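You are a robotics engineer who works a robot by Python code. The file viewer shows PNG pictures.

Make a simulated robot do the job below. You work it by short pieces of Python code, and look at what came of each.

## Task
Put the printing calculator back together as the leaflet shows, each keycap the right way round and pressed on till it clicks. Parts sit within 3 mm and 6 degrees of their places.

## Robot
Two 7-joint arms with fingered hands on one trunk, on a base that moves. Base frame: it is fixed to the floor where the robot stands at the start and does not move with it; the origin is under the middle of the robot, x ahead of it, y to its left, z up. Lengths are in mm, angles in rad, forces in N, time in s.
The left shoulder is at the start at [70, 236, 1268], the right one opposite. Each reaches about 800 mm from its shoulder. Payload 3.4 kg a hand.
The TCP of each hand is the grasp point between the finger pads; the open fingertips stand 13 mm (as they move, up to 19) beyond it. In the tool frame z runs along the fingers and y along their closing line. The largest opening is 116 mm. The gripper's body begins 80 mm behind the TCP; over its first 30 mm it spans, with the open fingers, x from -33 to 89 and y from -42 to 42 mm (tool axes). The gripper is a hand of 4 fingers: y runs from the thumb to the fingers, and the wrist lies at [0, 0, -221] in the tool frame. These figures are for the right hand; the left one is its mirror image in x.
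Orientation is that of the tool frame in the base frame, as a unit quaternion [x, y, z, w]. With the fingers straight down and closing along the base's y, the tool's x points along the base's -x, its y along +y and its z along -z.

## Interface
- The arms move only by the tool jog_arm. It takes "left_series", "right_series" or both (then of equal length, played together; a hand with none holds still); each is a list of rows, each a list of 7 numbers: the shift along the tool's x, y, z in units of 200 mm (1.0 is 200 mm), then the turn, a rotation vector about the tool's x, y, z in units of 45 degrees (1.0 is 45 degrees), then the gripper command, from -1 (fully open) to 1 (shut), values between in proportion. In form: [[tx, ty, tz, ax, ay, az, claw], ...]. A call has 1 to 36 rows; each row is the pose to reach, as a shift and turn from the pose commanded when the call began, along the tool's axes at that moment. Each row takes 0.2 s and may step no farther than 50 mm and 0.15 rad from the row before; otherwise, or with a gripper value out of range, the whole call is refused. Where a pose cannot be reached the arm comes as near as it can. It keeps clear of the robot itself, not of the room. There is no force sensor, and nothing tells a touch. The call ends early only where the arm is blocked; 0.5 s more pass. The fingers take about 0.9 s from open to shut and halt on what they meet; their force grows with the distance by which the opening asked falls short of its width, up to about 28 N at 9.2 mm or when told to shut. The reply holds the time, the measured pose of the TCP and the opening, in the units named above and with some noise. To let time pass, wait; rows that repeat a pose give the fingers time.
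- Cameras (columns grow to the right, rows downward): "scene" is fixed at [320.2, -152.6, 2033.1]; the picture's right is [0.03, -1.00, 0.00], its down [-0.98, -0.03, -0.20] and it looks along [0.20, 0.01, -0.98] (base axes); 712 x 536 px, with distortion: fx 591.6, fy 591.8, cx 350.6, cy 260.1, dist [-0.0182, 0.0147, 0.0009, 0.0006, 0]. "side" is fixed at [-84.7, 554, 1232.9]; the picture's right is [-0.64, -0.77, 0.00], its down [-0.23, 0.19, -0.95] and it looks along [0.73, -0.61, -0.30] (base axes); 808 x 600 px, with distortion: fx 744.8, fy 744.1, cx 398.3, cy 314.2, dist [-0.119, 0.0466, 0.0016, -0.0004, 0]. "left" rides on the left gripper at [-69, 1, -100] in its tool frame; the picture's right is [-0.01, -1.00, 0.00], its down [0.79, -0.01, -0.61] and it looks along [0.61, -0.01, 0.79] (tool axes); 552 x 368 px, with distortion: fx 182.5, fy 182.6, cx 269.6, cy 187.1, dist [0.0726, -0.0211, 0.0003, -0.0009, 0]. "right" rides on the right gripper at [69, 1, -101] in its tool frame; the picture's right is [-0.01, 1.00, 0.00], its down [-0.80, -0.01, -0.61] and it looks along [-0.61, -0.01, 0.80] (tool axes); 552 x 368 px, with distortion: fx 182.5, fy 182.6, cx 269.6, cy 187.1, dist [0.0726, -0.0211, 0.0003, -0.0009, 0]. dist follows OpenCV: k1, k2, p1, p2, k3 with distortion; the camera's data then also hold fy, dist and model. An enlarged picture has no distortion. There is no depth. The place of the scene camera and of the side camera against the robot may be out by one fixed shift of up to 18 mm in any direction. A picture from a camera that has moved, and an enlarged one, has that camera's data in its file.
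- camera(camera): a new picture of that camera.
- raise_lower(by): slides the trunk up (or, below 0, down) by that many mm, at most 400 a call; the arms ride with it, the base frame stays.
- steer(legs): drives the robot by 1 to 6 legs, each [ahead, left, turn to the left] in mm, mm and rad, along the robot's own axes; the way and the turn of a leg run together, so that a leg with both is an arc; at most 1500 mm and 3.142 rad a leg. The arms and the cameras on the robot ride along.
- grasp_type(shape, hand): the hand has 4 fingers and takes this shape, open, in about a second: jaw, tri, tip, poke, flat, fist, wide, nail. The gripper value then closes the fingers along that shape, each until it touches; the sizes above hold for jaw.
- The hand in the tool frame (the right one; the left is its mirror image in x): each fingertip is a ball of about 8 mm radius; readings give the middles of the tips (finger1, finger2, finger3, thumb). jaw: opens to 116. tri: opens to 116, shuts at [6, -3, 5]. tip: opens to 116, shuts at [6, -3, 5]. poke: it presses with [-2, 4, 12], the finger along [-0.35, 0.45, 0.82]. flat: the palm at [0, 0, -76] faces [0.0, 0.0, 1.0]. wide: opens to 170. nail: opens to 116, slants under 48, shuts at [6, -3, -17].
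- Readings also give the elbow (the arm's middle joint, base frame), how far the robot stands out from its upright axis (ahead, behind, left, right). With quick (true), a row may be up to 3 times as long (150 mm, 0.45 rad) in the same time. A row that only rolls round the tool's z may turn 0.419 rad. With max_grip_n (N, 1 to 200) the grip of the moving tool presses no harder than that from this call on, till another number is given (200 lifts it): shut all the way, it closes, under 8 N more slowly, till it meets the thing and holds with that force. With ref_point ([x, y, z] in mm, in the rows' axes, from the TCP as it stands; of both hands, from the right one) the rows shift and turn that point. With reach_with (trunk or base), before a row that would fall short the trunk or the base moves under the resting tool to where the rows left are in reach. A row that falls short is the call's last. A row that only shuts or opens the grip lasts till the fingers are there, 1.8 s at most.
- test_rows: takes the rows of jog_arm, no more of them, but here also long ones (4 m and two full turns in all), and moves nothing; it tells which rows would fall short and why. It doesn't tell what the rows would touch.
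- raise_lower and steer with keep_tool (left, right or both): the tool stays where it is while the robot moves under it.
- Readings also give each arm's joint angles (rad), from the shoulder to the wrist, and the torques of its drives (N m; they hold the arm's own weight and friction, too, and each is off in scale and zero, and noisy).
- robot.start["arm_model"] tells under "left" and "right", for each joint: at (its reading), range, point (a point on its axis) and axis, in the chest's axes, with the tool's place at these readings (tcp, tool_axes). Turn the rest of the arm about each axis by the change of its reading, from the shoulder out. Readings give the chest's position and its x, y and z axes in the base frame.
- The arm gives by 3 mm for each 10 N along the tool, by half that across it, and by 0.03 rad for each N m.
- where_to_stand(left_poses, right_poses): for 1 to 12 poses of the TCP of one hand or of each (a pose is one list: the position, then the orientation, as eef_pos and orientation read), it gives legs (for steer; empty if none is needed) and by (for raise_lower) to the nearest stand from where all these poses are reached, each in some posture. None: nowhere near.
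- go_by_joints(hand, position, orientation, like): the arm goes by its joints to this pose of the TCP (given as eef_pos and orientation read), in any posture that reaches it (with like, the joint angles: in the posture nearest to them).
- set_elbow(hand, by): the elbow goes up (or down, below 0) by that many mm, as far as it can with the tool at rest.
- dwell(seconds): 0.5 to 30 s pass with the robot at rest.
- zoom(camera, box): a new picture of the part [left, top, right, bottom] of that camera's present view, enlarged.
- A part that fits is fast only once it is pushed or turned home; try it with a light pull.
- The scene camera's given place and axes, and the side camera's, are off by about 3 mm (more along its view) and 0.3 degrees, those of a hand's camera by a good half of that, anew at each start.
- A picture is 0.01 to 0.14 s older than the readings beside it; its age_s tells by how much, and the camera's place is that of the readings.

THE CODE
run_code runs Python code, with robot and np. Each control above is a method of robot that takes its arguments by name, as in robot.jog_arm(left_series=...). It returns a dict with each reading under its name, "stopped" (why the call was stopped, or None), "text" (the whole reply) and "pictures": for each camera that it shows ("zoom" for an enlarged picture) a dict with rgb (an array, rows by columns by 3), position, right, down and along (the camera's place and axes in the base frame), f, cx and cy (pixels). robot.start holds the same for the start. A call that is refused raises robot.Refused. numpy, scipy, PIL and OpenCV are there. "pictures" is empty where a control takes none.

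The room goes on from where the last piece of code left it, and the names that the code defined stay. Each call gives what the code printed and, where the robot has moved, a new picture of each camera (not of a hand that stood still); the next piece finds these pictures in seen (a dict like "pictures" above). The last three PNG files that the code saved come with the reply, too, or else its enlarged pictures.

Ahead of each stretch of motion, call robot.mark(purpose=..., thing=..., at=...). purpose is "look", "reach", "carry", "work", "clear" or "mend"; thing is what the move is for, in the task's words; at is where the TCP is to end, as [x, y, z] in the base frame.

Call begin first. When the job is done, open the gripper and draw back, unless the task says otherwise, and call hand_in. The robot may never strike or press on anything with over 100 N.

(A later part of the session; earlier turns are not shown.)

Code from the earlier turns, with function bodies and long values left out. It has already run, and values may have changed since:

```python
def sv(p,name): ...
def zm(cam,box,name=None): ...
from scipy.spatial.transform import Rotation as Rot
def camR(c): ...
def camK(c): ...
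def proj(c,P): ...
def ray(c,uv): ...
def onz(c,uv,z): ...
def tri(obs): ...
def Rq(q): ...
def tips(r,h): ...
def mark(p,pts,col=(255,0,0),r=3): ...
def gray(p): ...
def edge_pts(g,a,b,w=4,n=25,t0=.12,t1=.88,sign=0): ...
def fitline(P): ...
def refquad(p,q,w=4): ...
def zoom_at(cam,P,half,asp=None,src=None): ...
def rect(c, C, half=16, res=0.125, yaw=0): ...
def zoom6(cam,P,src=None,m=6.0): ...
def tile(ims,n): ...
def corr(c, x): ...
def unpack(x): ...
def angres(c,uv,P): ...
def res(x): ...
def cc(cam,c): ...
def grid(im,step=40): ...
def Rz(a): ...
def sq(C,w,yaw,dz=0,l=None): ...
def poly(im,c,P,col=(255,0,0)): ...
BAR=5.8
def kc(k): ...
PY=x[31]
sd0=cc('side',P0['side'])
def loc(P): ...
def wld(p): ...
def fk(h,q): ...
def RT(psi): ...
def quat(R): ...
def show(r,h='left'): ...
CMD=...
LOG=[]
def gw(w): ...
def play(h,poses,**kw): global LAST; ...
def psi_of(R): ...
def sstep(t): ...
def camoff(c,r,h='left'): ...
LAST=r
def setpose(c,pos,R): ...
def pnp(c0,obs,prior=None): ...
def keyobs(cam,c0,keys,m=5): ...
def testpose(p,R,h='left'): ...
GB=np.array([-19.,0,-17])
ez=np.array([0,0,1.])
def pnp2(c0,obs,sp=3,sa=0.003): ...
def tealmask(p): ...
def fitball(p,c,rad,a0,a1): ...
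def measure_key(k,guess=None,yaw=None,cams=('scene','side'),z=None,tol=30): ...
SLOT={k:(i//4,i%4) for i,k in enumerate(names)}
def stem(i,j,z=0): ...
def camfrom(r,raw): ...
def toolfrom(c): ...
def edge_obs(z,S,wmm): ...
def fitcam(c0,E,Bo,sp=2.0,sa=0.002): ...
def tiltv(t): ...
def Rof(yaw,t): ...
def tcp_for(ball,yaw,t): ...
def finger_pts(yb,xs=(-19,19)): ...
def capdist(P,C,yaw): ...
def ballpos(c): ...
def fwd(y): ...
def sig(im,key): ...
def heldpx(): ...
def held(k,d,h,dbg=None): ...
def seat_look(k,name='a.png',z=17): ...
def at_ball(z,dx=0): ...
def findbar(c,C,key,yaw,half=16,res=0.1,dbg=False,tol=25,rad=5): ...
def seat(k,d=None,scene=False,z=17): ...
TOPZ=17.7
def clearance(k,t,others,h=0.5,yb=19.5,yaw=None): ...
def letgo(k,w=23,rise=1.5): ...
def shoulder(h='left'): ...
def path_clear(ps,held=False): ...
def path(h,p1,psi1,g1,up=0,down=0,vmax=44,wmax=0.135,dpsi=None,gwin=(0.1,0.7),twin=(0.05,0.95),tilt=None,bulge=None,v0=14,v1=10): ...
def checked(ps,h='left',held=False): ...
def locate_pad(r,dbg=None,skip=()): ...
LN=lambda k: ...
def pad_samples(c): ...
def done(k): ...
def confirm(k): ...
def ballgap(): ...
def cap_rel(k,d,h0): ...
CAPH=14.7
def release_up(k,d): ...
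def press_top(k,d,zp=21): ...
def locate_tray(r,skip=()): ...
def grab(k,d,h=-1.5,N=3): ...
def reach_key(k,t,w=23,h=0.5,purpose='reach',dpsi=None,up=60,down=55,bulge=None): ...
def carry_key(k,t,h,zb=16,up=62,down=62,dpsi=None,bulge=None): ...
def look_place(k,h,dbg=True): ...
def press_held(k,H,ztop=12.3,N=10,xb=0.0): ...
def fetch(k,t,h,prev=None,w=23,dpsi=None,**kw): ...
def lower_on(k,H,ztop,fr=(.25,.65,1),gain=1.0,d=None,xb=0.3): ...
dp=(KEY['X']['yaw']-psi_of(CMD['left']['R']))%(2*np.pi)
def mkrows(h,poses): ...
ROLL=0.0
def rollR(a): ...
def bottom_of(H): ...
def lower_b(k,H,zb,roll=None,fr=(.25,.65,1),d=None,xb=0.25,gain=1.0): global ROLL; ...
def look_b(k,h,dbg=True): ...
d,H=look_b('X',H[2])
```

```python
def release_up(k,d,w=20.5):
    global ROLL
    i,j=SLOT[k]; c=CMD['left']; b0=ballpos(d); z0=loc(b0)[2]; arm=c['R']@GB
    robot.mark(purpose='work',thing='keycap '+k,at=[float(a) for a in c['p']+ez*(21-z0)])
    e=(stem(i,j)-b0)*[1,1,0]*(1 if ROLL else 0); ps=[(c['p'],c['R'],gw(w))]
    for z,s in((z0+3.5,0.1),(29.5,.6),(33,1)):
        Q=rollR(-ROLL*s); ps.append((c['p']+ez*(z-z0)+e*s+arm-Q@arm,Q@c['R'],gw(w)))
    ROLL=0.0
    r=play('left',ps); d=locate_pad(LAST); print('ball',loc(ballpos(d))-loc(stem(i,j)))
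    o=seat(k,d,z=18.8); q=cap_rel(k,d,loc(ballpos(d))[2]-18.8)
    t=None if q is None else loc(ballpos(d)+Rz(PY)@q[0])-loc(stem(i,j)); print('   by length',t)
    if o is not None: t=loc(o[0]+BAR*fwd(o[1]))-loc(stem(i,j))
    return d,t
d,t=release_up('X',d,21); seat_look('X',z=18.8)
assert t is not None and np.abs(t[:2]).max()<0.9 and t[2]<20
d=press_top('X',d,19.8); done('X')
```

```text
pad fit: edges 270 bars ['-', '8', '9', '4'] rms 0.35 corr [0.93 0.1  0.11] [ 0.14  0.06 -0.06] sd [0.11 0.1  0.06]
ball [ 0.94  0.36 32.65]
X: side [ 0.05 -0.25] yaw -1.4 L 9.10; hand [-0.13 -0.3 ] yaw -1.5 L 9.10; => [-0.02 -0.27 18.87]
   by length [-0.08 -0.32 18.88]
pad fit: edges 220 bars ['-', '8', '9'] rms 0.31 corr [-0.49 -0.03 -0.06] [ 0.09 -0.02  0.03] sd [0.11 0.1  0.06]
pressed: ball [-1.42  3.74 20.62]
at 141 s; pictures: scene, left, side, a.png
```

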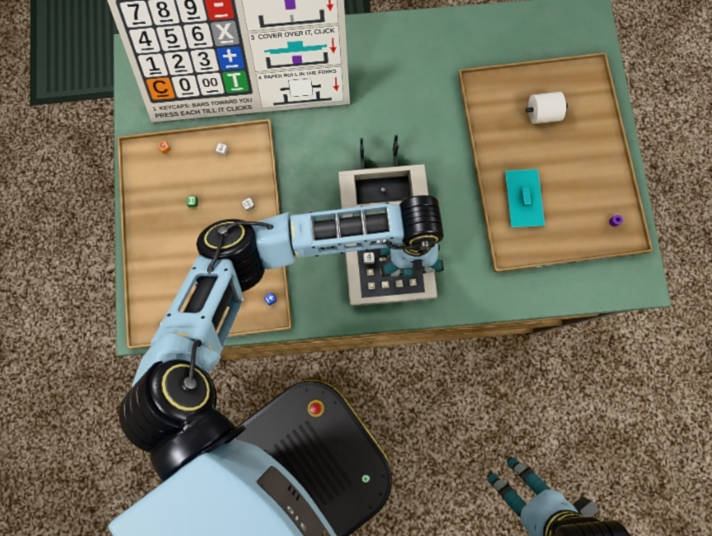

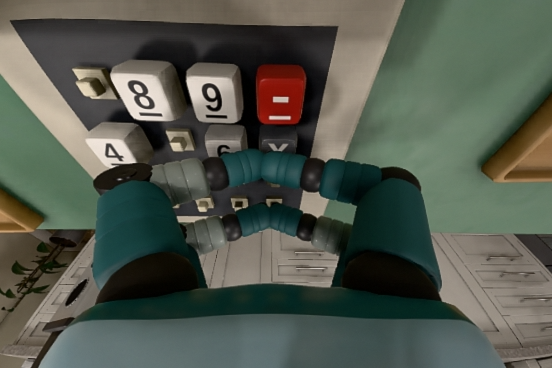

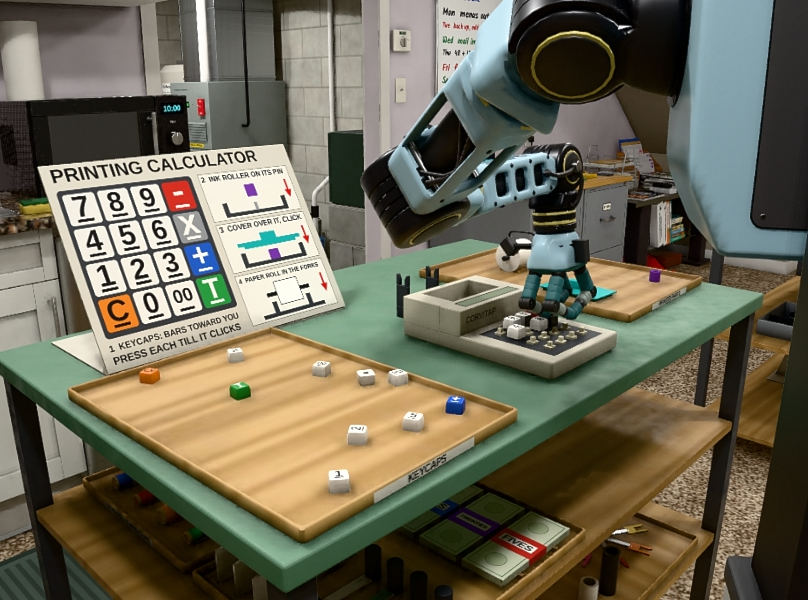

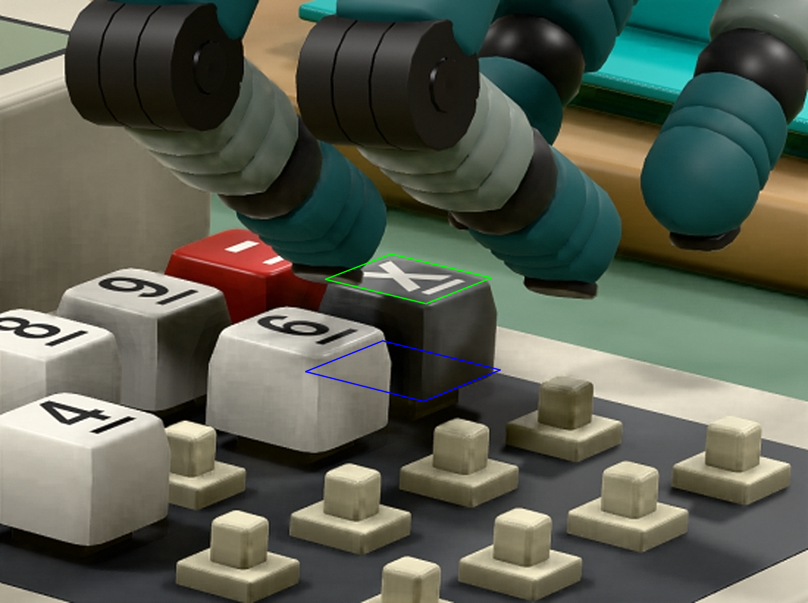

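```python
show(LAST); print(CMD['left']['p'],LAST['left_joint torques']); print(LOG[-2][2]['left_eef_pos'],LOG[-2][1]['p'],LOG[-2][2]['left_joint torques'])
seat_look('X',z=14.9); sv(zm('left',[200,110,340,210]),'b.png')
```

```text
t 141.4 stop None tcp [552.2, -259.1, 893.2] psi 6.77 zaxis [-7.74 -0.8 ] w 0.0 
  tips [[-18.9, 7.4, -18.7], [18.8, 4.7, -19.3], [19.6, -4.5, -19.4], [-19.1, -2.1, -20.7]] 
  q [0.712, 0.677, -0.806, 1.482, -2.075, 1.634, -0.005] elbow [518.9, 43.1, 1112.5] base [69.2, -14.7, -0.911] chest [68.3, -13.7, 1270.6]
[ 551.93 -260.89  892.81] [12.07, -0.04, 7.66, 4.84, -0.22, -1.48, -0.15]
[554.8, -260.5, 905.4] [ 553.13 -260.4   905.66] [12.01, 0.69, 6.93, 5.2, 0.07, 0.14, -0.01]
at 141 s; pictures: a.png, b.png
```

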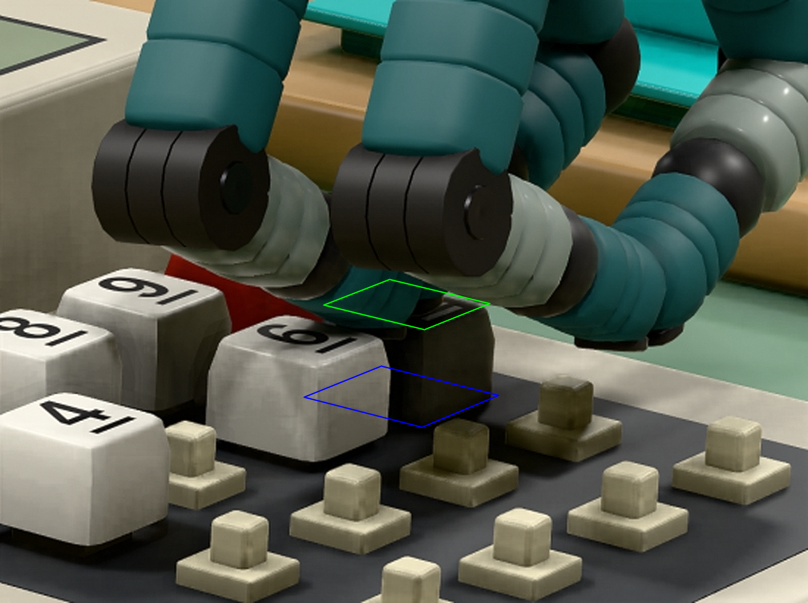

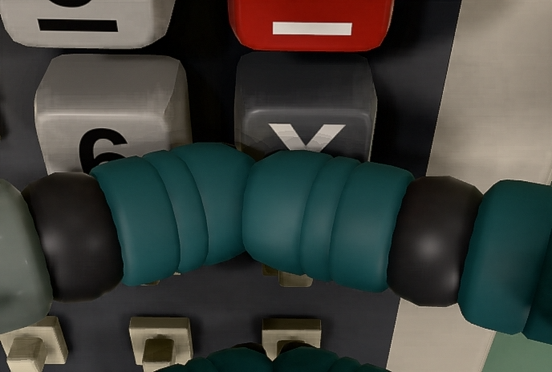

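```python
d,H=fetch('5',8,-1.2,prev='X')
r=lower_b('5',H,10.4,d=d); d,H=look_b('5',H[2])
```

```text
5 t 144.8 q [0.061, 2.007, -1.108, 2.445, -2.042, 0.7, -0.871] elbow [504.6, 228.6, 1363.4] [69.3, -14.9, -0.911]
tray fit ['5', '2'] rms 0.26 corr [-0.29  0.57  0.8 ]
offset [ 0.86 -0.31  0.23] ball rel key [-1.39  0.02 17.29] yaw err -0.04
X: side [ 1.1 -1.8] yaw -0.5 L 9.37; scene [-0.04 -0.32] yaw -0.6 L 9.25; => [-0.03 -0.15 17.64]
   X clicked
tray fit ['5'] rms 0.22 corr [-0.18 -0.61 -0.03]
top rel balls [-0.86 -0.47  2.9 ] [-1.22 -0.45  2.49]
shut: trim [-1.04  0.    1.5 ] gap 33.9 top rel balls [0.03 0.02 1.24] yaw 1.2
ball gap 18.15
5 t 150.6 w 9.3 q [0.572, 0.85, -0.717, 1.716, -2.016, 1.639, 0.031] elbow [526.0, 92.0, 1118.0]
ball gap 15.54
pad fit: edges 261 bars ['-', '8', '9', 'X'] rms 0.28 corr [-0.45 -0.3  -0.15] [ 0.01 -0.06  0.09] sd [0.11 0.09 0.04]
offset [ 2.21 -3.79 -0.57] top rel balls [0.18 0.29 0.03] | cap top rel stem foot [-0.07 -1.26 30.61] yaw err -0.05 
pad fit: edges 248 bars ['-', '8', '9'] rms 0.28 corr [0.25 1.06 0.36] [ 0.11 -0.01  0.12] sd [0.11 0.1  0.05]
offset [ 2.51 -3.06 -0.2 ] top rel balls [0.17 0.13 0.24] | cap top rel stem foot [ 0.44 -0.33 25.46] yaw err 1.22 
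   underside rel stem foot [ 0.44 -0.33 10.76] ball z 25.2
at 151 s; pictures: scene, left, side, b.png, a.png
```

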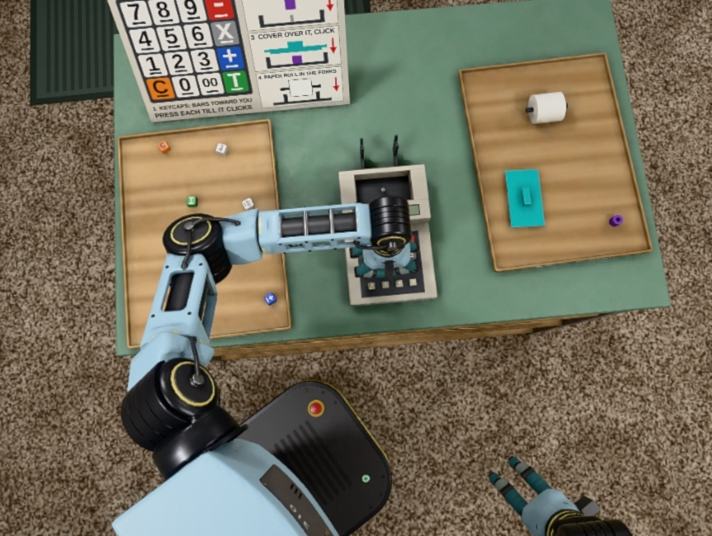

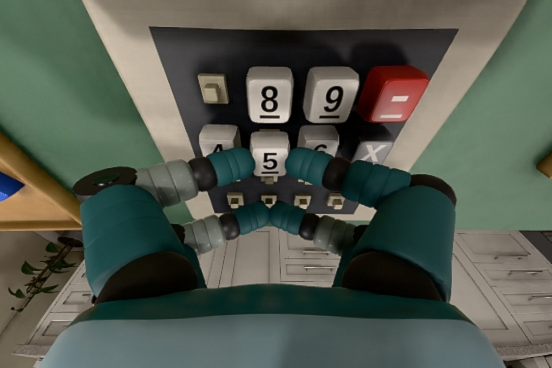

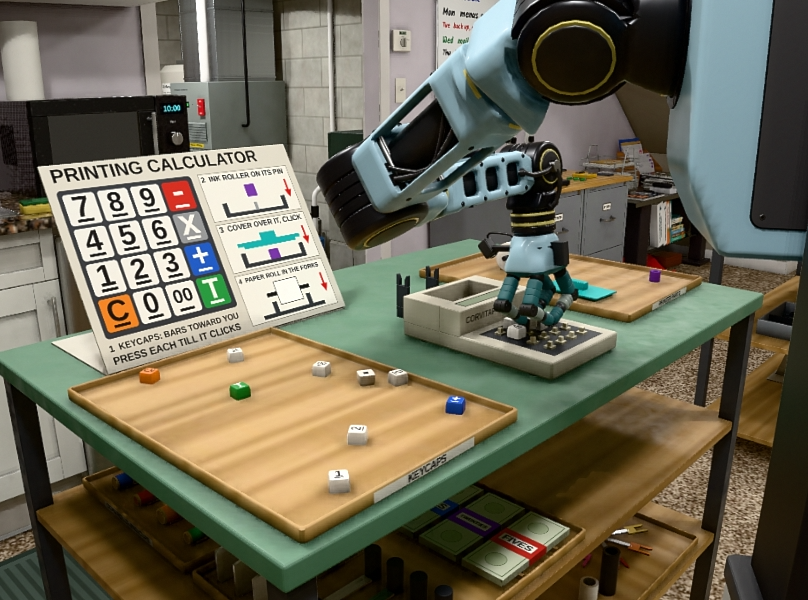

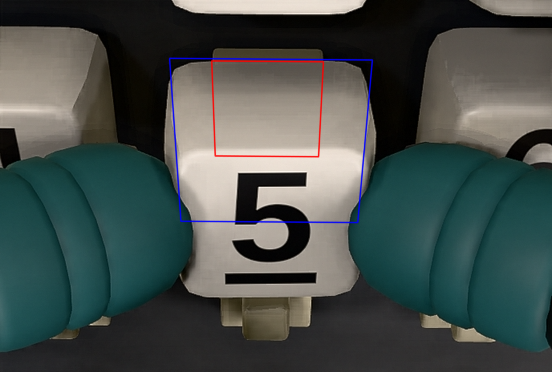

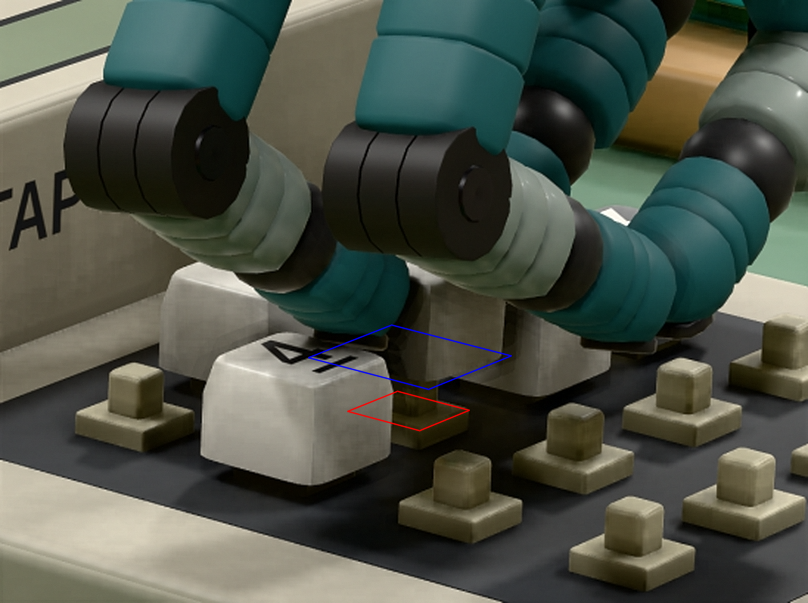

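```python
r=lower_b('5',H,7.4,fr=(.15,.6,1)); d,H=look_b('5',H[2])
```

```text
pad fit: edges 242 bars ['-', '8', '9'] rms 0.30 corr [-0.12 -0.75  0.46] [0.06 0.02 0.23] sd [0.11 0.1  0.05]
offset [ 1.62 -2.82  0.49] top rel balls [0.3  0.06 0.6 ] | cap top rel stem foot [-0.5   0.28 23.17] yaw err 1.49 
   underside rel stem foot [-0.5   0.28  8.47] ball z 22.6
at 152 s; pictures: scene, side, b.png, a.png
```

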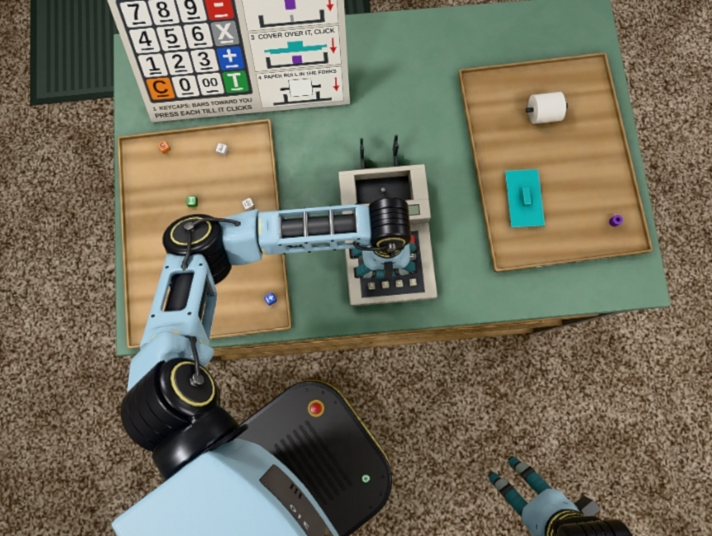

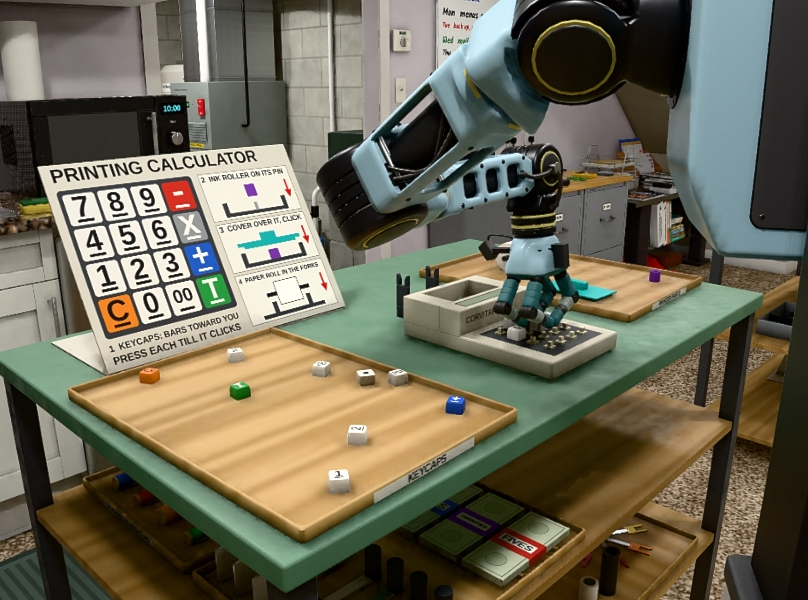

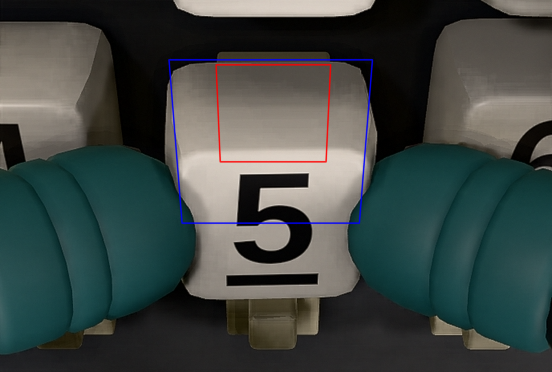

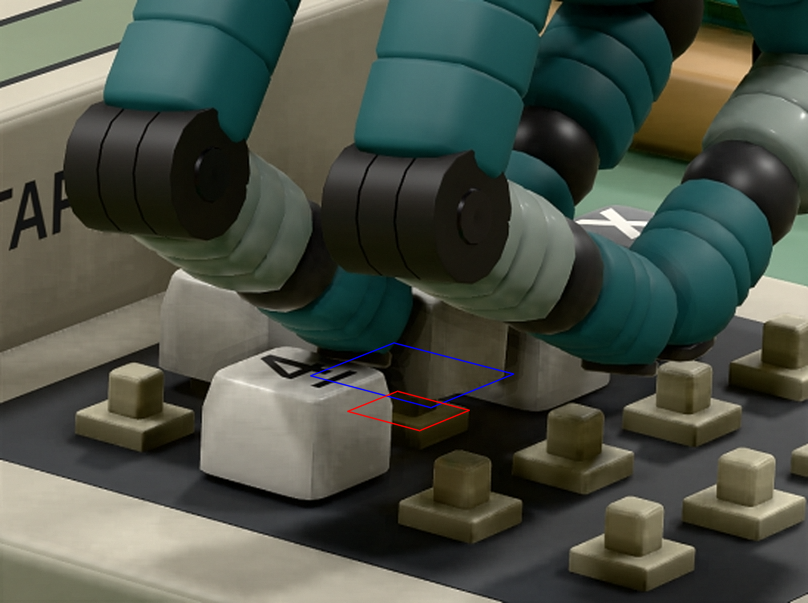

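```python
r=lower_b('5',H,7.3,fr=(.3,1),gain=0.9); d,H=look_b('5',H[2])
```

```text
pad fit: edges 242 bars ['-', '8', '9'] rms 0.28 corr [-0.09 -0.66  0.59] [0.12 0.05 0.03] sd [0.11 0.1  0.05]
offset [ 1.21 -2.78  1.14] top rel balls [0.29 0.3  0.69] | cap top rel stem foot [-0.27  0.31 22.8 ] yaw err -0.33 
   underside rel stem foot [-0.27  0.31  8.1 ] ball z 22.1
at 153 s; pictures: scene, side, b.png, a.png
```

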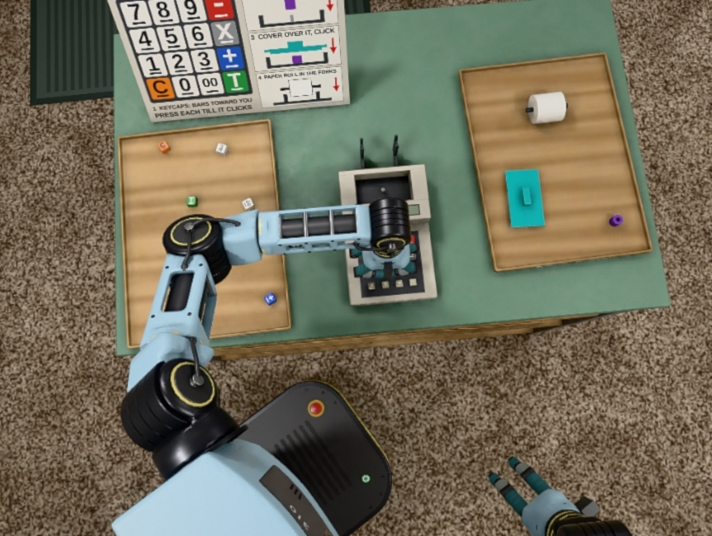

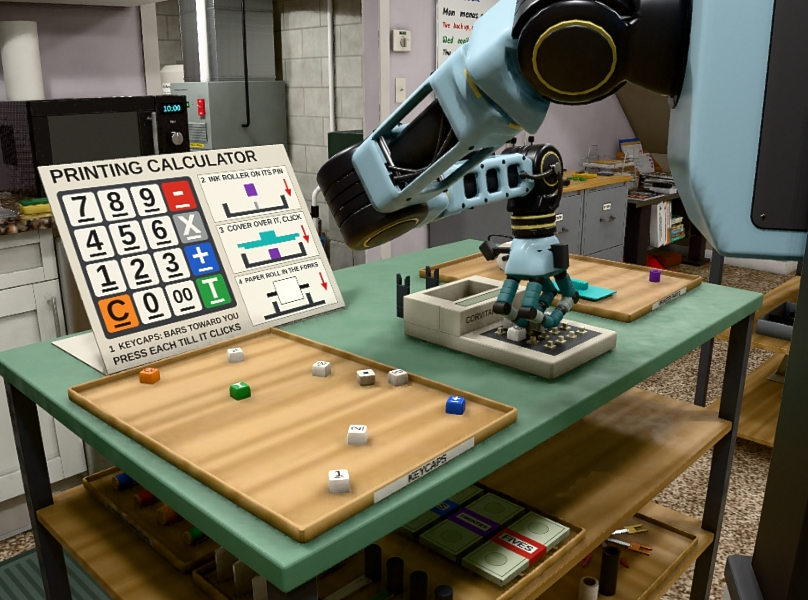

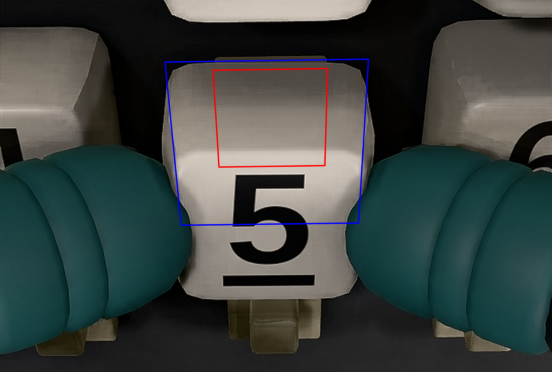

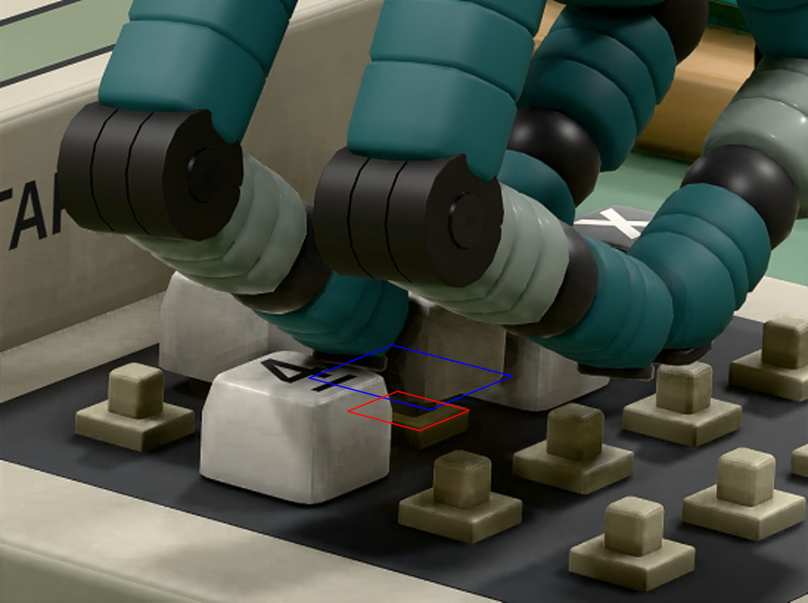

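```python
def press_top(k,d,zp=20.8,w=1.5):
    i,j=SLOT[k]; c=CMD['left']; b0=ballpos(d); g=gw(w)
    ab=lambda z:c['p']+(stem(i,j,z)-0.3*fwd(PY)-b0)
    z0=max(32,loc(b0)[2])
    ps=[(ab(z0),c['R'],gw(10)),(ab(z0),c['R'],g),(ab(29),c['R'],g),(ab(25),c['R'],g),(ab(zp+.8),c['R'],g),(ab(zp),c['R'],g)]
    r=play('left',ps,max_grip_n=200); d=locate_pad(LAST); print('pressed: ball',loc(ballpos(d))-loc(stem(i,j)),r['left_fingertips'])
    return d
d,t=release_up('5',d,20)
assert t is not None and np.abs(t[:2]).max()<0.9 and t[2]<20
d=press_top('5',d); done('5'); seat_look('5',z=14.9); sv(zm('left',[200,110,340,210]),'b.png')
```

```text
pad fit: edges 274 bars ['-', '8', '9', 'X'] rms 0.31 corr [-0.37 -0.19 -0.57] [0.08 0.05 0.06] sd [0.11 0.09 0.04]
ball [ 0.48  0.02 30.57]
5: side [-0.14 -0.44] yaw 0.5 L 8.89; hand [-0.36 -0.19] yaw 0.8 L 9.04; => [-0.29 -0.2  18.91]
   by length [-0.11 -0.23 19.13]
pad fit: edges 210 bars ['-', '8', '9'] rms 0.25 corr [-0.1  -0.01  0.4 ] [0.12 0.05 0.  ] sd [0.11 0.1  0.05]
pressed: ball [-0.56  0.21 22.42] [[-18.9, 4.9, -19.2], [19.1, 5.2, -19.5], [19.6, -5.2, -18.5], [-19.1, -3.8, -18.6]]
at 157 s; pictures: scene, left, side, a.png, b.png
```

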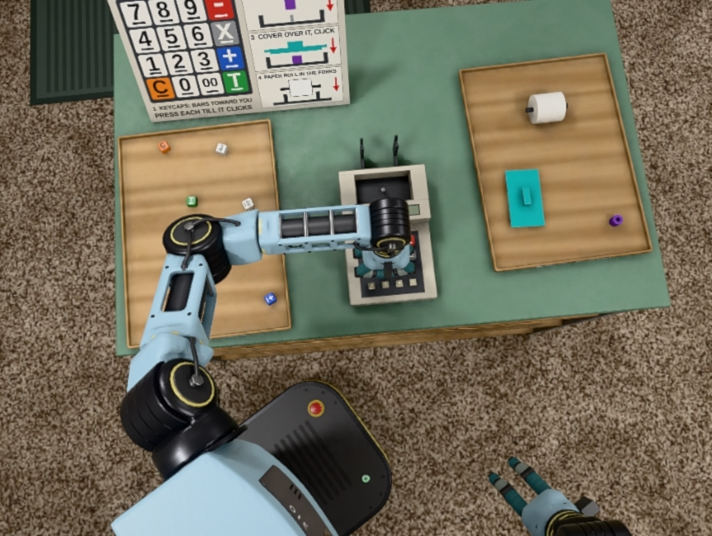

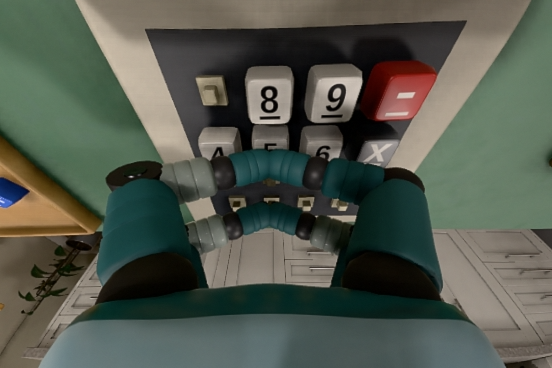

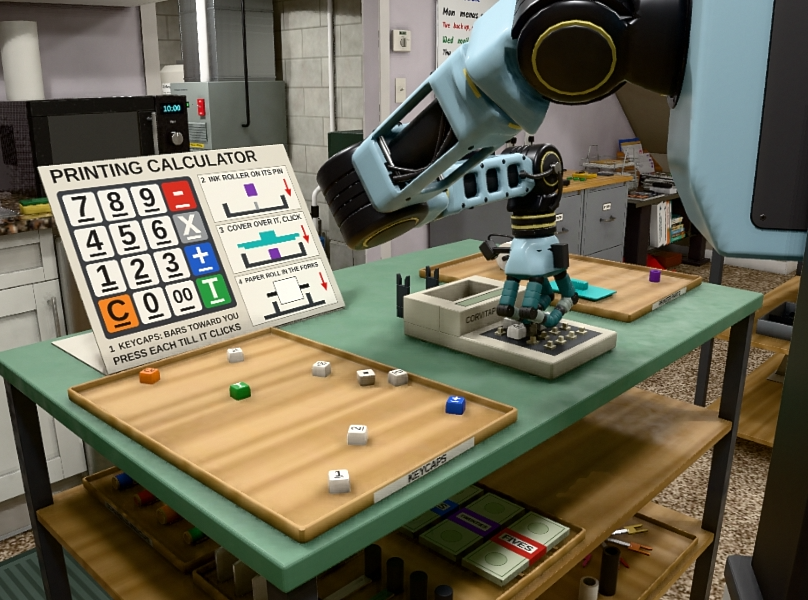

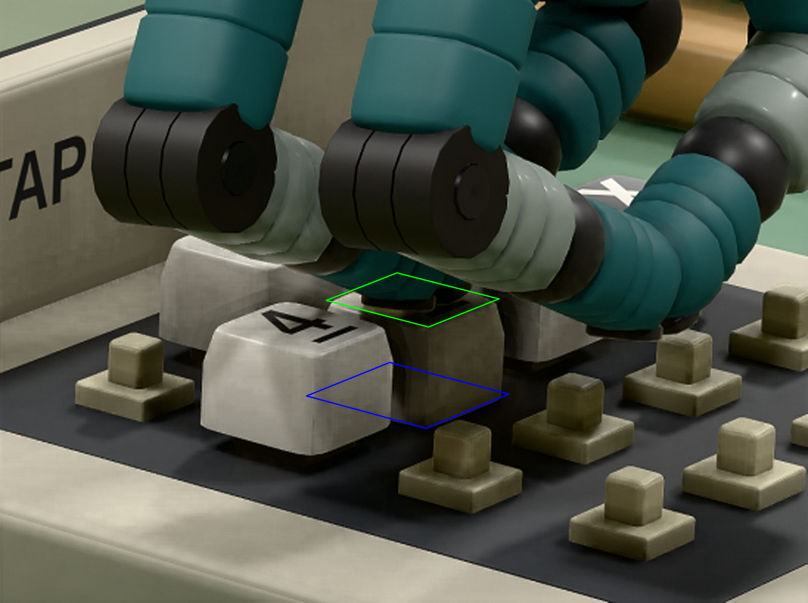

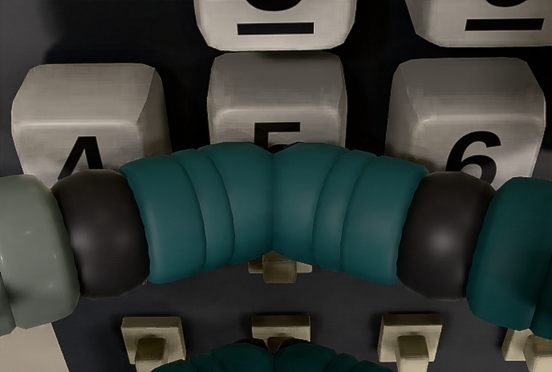

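```python
d,H=fetch('+',8,-1.8,prev='5')
r=lower_b('+',H,7.0,d=d,fr=(.2,.55,.85,1)); d,H=look_b('+',H[2])
```

```text
+ t 159.9 q [0.058, 1.773, -0.88, 2.398, -1.977, 0.983, -0.803] elbow [527.5, 229.3, 1305.1] [69.3, -14.9, -0.911]
tray fit ['+'] rms 0.21 corr [ 0.43 -0.41 -0.08]
offset [ 1.22 -0.79 -1.64] ball rel key [-0.76  0.16 15.38] yaw err 0.02
5: side [ 1.12 -1.88] yaw 0.1 L 9.04; scene [-0.06 -0.22] yaw 0.0 L 8.86; => [-0.11 -0.09 17.73]
   5 clicked
tray fit ['+'] rms 0.22 corr [0.08 0.65 0.04]
top rel balls [-1.25  0.27  1.78] [-0.68  0.32  2.39]
shut: trim [-0.97  0.    0.  ] gap 34.0 top rel balls [0.57 0.41 1.93] yaw -0.0
ball gap 2.51
+ t 165.6 w 9.6 q [0.691, 0.656, -0.789, 1.569, -2.093, 1.679, 0.063] elbow [513.9, 41.0, 1107.4]
ball gap 0.10
pad fit: edges 191 bars ['-', '8', '9', '6', '4', 'X', '5'] rms 0.33 corr [-0.58  1.43  0.99] [ 0.04 -0.01  0.1 ] sd [0.09 0.11 0.06]
offset [ 1.53 -3.88 -0.58] top rel balls [0.63 0.56 0.97] | cap top rel stem foot [-0.33 -1.16 30.86] yaw err 0.46 
pad fit: edges 195 bars ['-', '8', '9', '6', '4', 'X', '5'] rms 0.30 corr [-0.8   0.15  0.89] [0.03 0.01 0.07] sd [0.08 0.09 0.06]
offset [ 1.52 -3.6  -0.54] top rel balls [0.85 0.8  1.53] | cap top rel stem foot [ 0.08 -0.17 22.  ] yaw err -0.95 
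   underside rel stem foot [ 0.08 -0.17  7.3 ] ball z 20.5
at 167 s; pictures: scene, left, side, b.png, a.png
```

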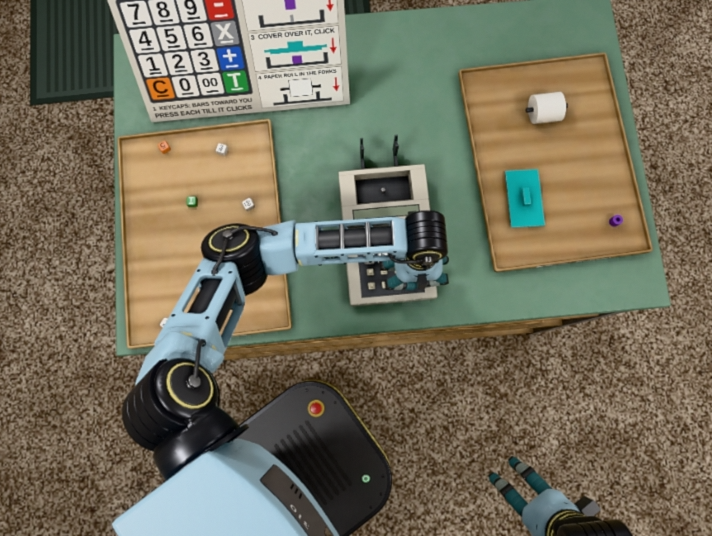

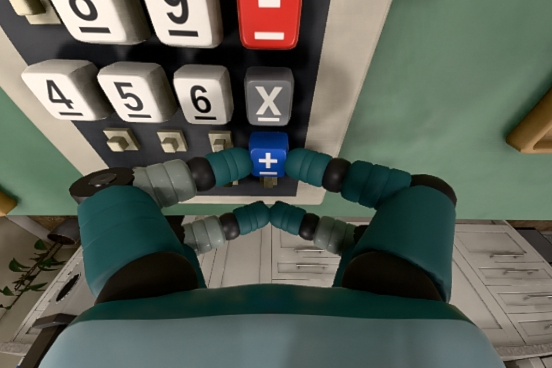

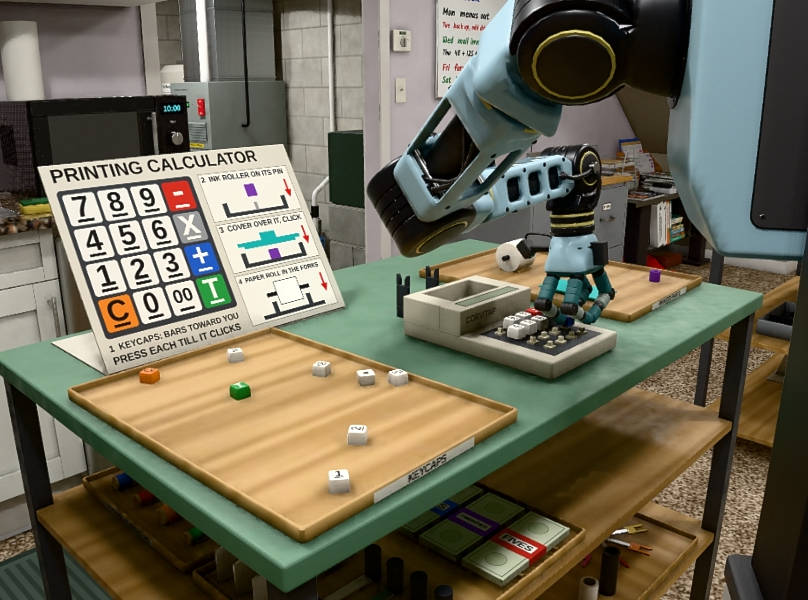

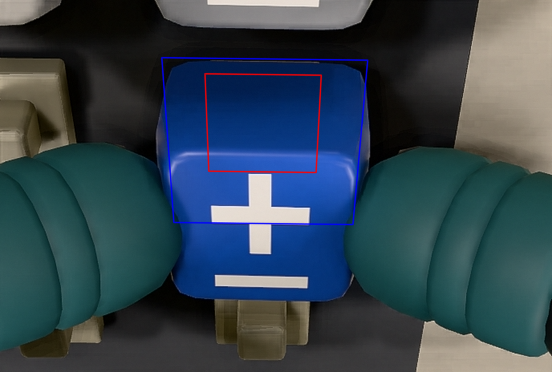

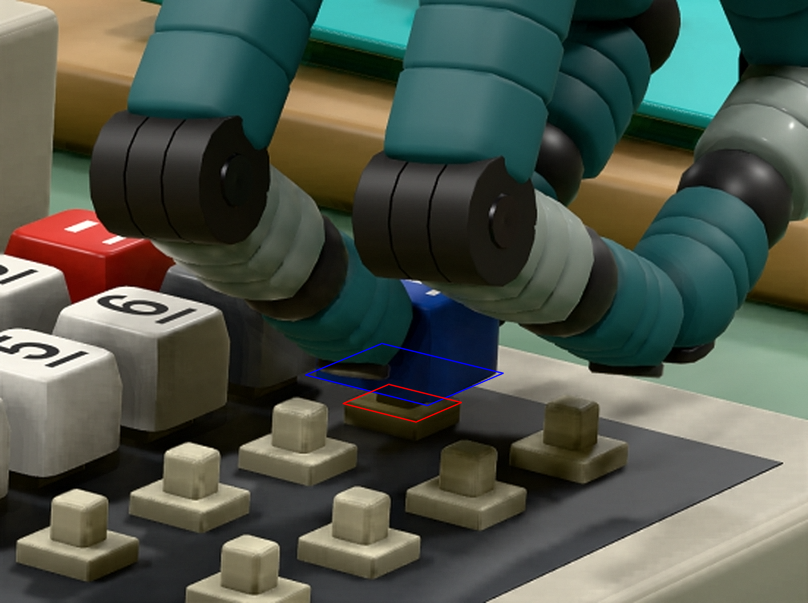

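```python
def finish_free(k,H):
    d=press_held(k,H,xb=0.3)
    q=cap_rel(k,d,loc(ballpos(d))[2]-TOPZ); zt=loc(ballpos(d))[2]+q[0][2]; assert zt<18.45,zt
    done(k); letgo(k,21)
finish_free('+',H)
print(clearance('1',14,['2'],-1.8))
d,H=fetch('1',14,-1.8,prev='+')
r=lower_b('1',H,7.0,d=d,fr=(.2,.55,.85,1)); d,H=look_b('1',H[2])
```

```text
pad fit: edges 192 bars ['-', '8', '9', '6', '4', 'X', '5'] rms 0.31 corr [-0.13  0.96  0.37] [0.12 0.13 0.04] sd [0.08 0.09 0.05]
pressed: ball 13.2 (asked 10.8)
pad fit: edges 199 bars ['-', '8', '9', '6', '4', 'X', '5'] rms 0.31 corr [-0.47 -1.11  0.39] [ 0.05 -0.11  0.09] sd [0.08 0.09 0.05]
pulled: ball 17.3 top [ 0.01 -0.11 17.82]
+: side none; hand [-0.08 -0.11] yaw 0.4 L 9.10;
('rim', 2.0)
1 t 173.4 q [0.15, 2.176, -1.656, 2.407, -2.026, 0.349, -0.764] elbow [472.5, 240.9, 1400.3] [69.3, -14.9, -0.911]
tray fit ['1'] rms 0.32 corr [0.42 0.81 0.16]
offset [ 2.15 -2.56 -0.01] ball rel key [ 1.13 -0.6  16.94] yaw err -0.04
+: side [ 1.08 -1.93] yaw 0.7 L 9.40; scene [-0.05 -0.29] yaw 0.3 L 9.28; => [-0.07 -0.12 17.71]
   + clicked
tray fit ['1'] rms 0.17 corr [-0.21  0.45  0.03]
top rel balls [ 1.33 -0.26  2.68] [ 1.5  -0.26  2.84]
shut: trim [1.41 0.   0.96] gap 35.2 top rel balls [0.82 0.31 2.45] yaw 0.4
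ball gap 19.31
1 t 179.5 w 10.5 q [0.436, 0.899, -0.616, 1.819, -1.925, 1.639, 0.04] elbow [520.0, 122.5, 1112.8]
ball gap 16.32
pad fit: edges 175 bars ['-', '8', '9', '6', '4', 'X', '5', '+'] rms 0.34 corr [-1.25 -0.52  0.3 ] [0.09 0.02 0.05] sd [0.09 0.1  0.06]
offset [ 2.   -2.68 -0.26] top rel balls [1.09 0.53 1.57] | cap top rel stem foot [ 0.75  0.01 31.24] yaw err -0.28 
pad fit: edges 158 bars ['8', '9', '6', '4', 'X', '5', '+'] rms 0.29 corr [-0.81  1.09 -1.5 ] [ 0.1   0.   -0.06] sd [0.09 0.09 0.06]
offset [ 2.38 -2.99 -0.85] top rel balls [0.99 0.65 1.48] | cap top rel stem foot [ 0.34 -0.4  20.77] yaw err 0.35 
   underside rel stem foot [ 0.34 -0.4   6.07] ball z 19.3
at 181 s; pictures: scene, left, side, b.png, a.png
```

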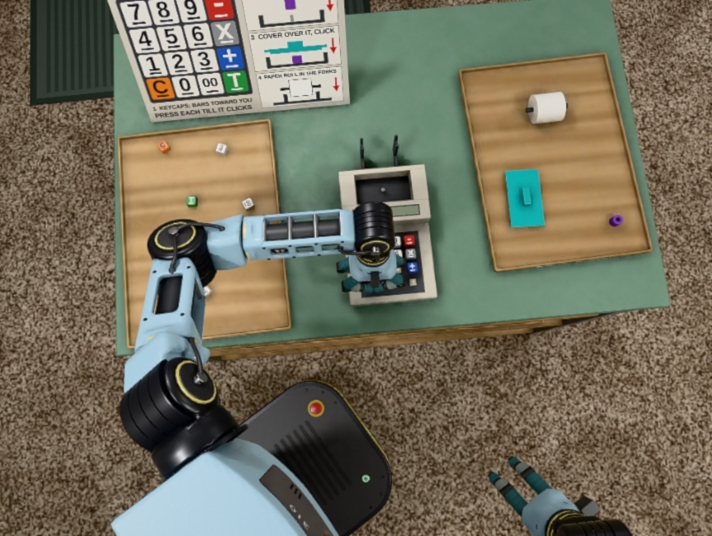

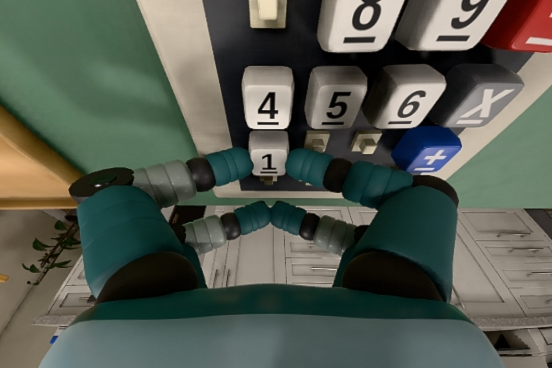

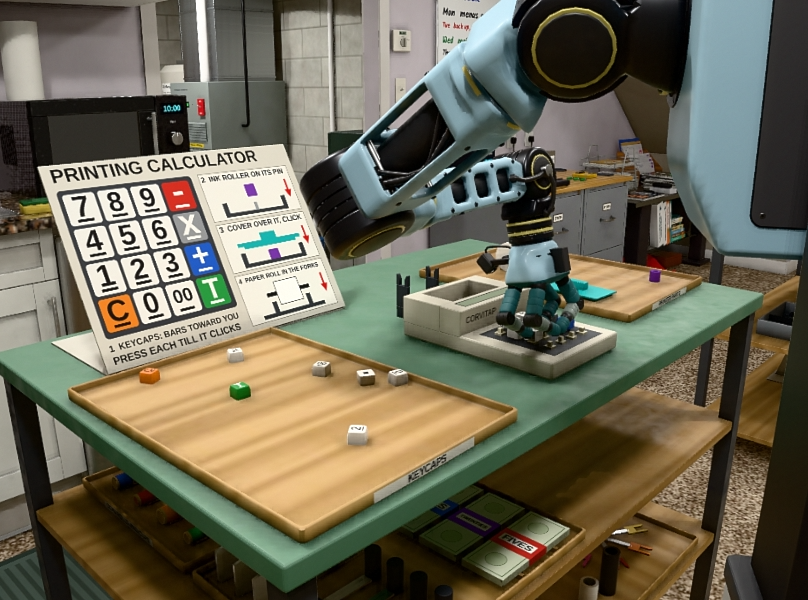

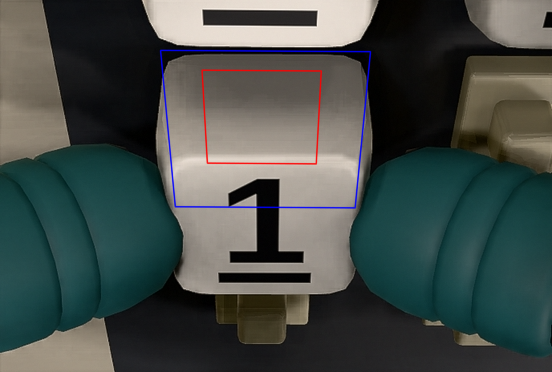

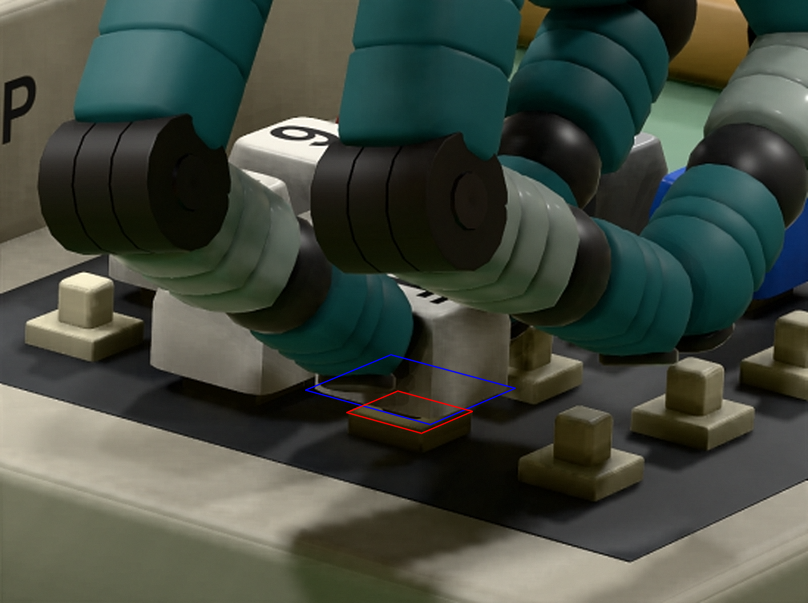

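```python
finish_free('1',H)
d,H=fetch('3',8,-1.4,prev='1')
r=lower_b('3',H,10.4,roll=-3.5,d=d); d,H=look_b('3',H[2])
```

```text
pad fit: edges 174 bars ['8', '9', '6', '4', 'X', '5'] rms 0.32 corr [-0.71 -0.75  1.41] [ 0.07 -0.02 -0.08] sd [0.09 0.09 0.06]
pressed: ball 12.7 (asked 10.8)
pad fit: edges 183 bars ['8', '9', '6', '4', 'X', '5', '+'] rms 0.34 corr [-1.35  0.23  0.8 ] [ 0.08 -0.06 -0.1 ] sd [0.09 0.09 0.06]
pulled: ball 17.5 top [-0.03 -0.05 17.73]
1: side none; hand [-0.08 -0.06] yaw 0.0 L 9.04;
3 t 186.8 q [0.122, 1.372, -0.415, 1.005, -1.571, 1.36, -1.45] elbow [528.2, 210.2, 1204.1] [69.3, -14.9, -0.911]
tray fit ['3'] rms 0.30 corr [-0.71 -0.52 -0.09]
offset [ 1.72 -1.34 -0.51] ball rel key [ 0.22  0.22 16.41] yaw err 0.03
1: side [ 1.13 -2.06] yaw 0.2 L 8.82; scene [-0.14 -0.21] yaw 0.3 L 8.89; => [-0.18 -0.1  17.81]
   1 clicked
tray fit ['3'] rms 0.25 corr [-0.7   0.26  0.03]
top rel balls [-0.49 -1.64  0.96] [-0.1  -1.6   1.41]
shut: trim [ 0.   -1.62  0.  ] gap 33.7 top rel balls [0.13 0.12 1.84] yaw 0.5
ball gap 18.25
3 t 194.1 w 9.6 q [0.579, 0.705, -0.695, 1.681, -2.115, 1.707, 0.065] elbow [509.1, 63.2, 1098.1]
ball gap 15.64
pad fit: edges 145 bars ['-', '8', '9', '6', '4', 'X', '5', '1'] rms 0.34 corr [-0.01 -0.6   0.77] [ 0.15 -0.03  0.02] sd [0.1  0.09 0.05]
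offset [ 2.14 -4.08 -0.74] top rel balls [0.21 0.17 0.5 ] | cap top rel stem foot [-0.19 -1.75 30.37] yaw err 0.13 
pad fit: edges 154 bars ['-', '8', '9', '6', '4', 'X', '5'] rms 0.34 corr [-0.98  0.04 -0.64] [0.05 0.13 0.09] sd [0.09 0.08 0.05]
offset [ 1.98 -3.47 -0.61] top rel balls [ 0.42 -0.04  0.66] | cap top rel stem foot [ 0.16  0.26 25.13] yaw err -2.78 
   underside rel stem foot [ 0.16 -0.64 10.45] ball z 24.5
at 195 s; pictures: scene, left, side, b.png, a.png
```

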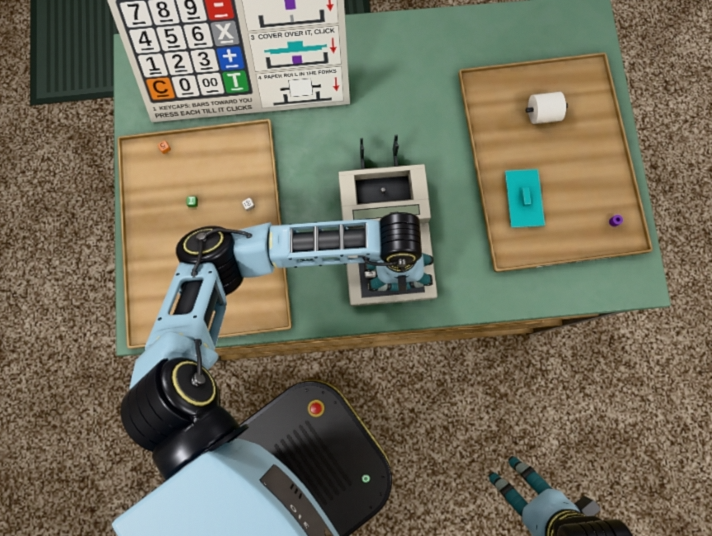

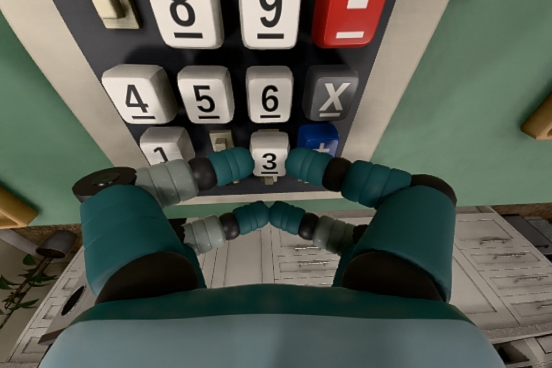

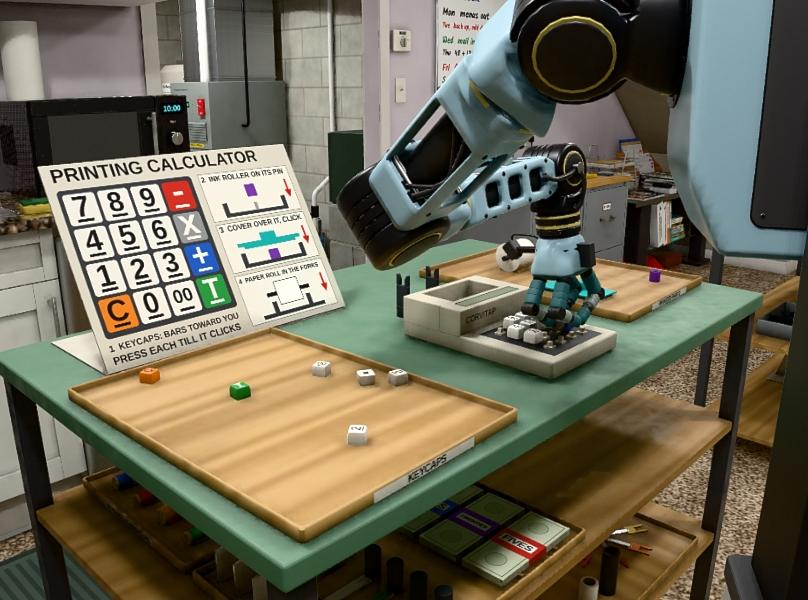

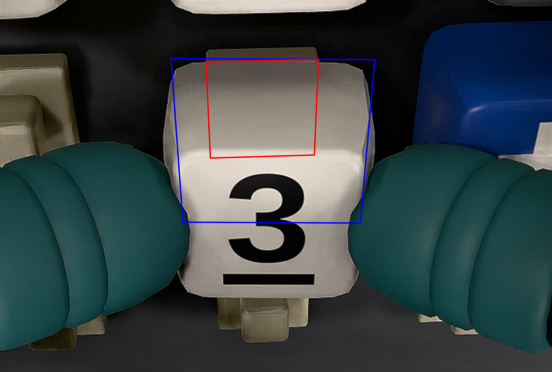

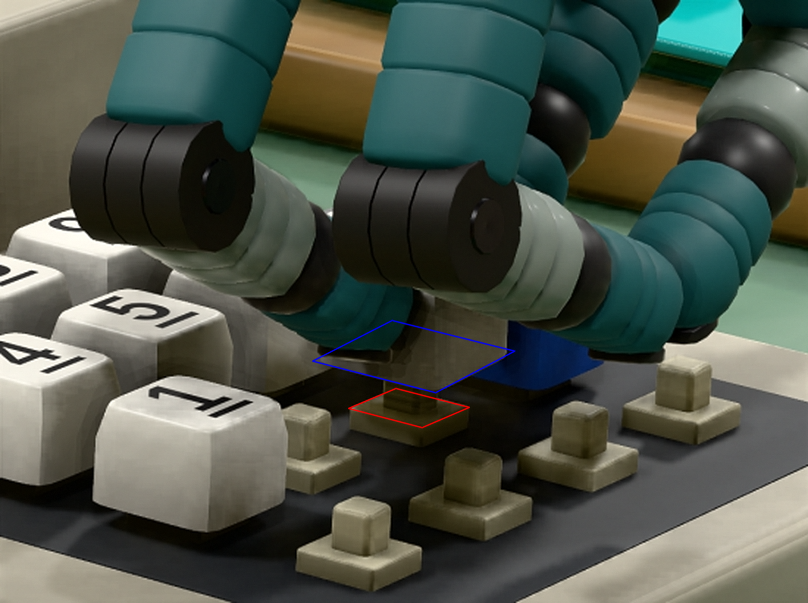

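```python
r=lower_b('3',H,7.2,fr=(.1,.55,1),gain=0.85); d,H=look_b('3',H[2])
```

```text
pad fit: edges 173 bars ['-', '8', '9', '6', '4', 'X', '5'] rms 0.33 corr [-0.11  0.47  0.32] [ 0.09  0.01 -0.03] sd [0.09 0.08 0.05]
offset [ 2.11 -2.76  0.15] top rel balls [ 0.51 -0.09  0.82] | cap top rel stem foot [ 0.52  1.4  22.8 ] yaw err -3.41 
   underside rel stem foot [0.52 0.5  8.13] ball z 22.0
at 196 s; pictures: scene, side, b.png, a.png
```

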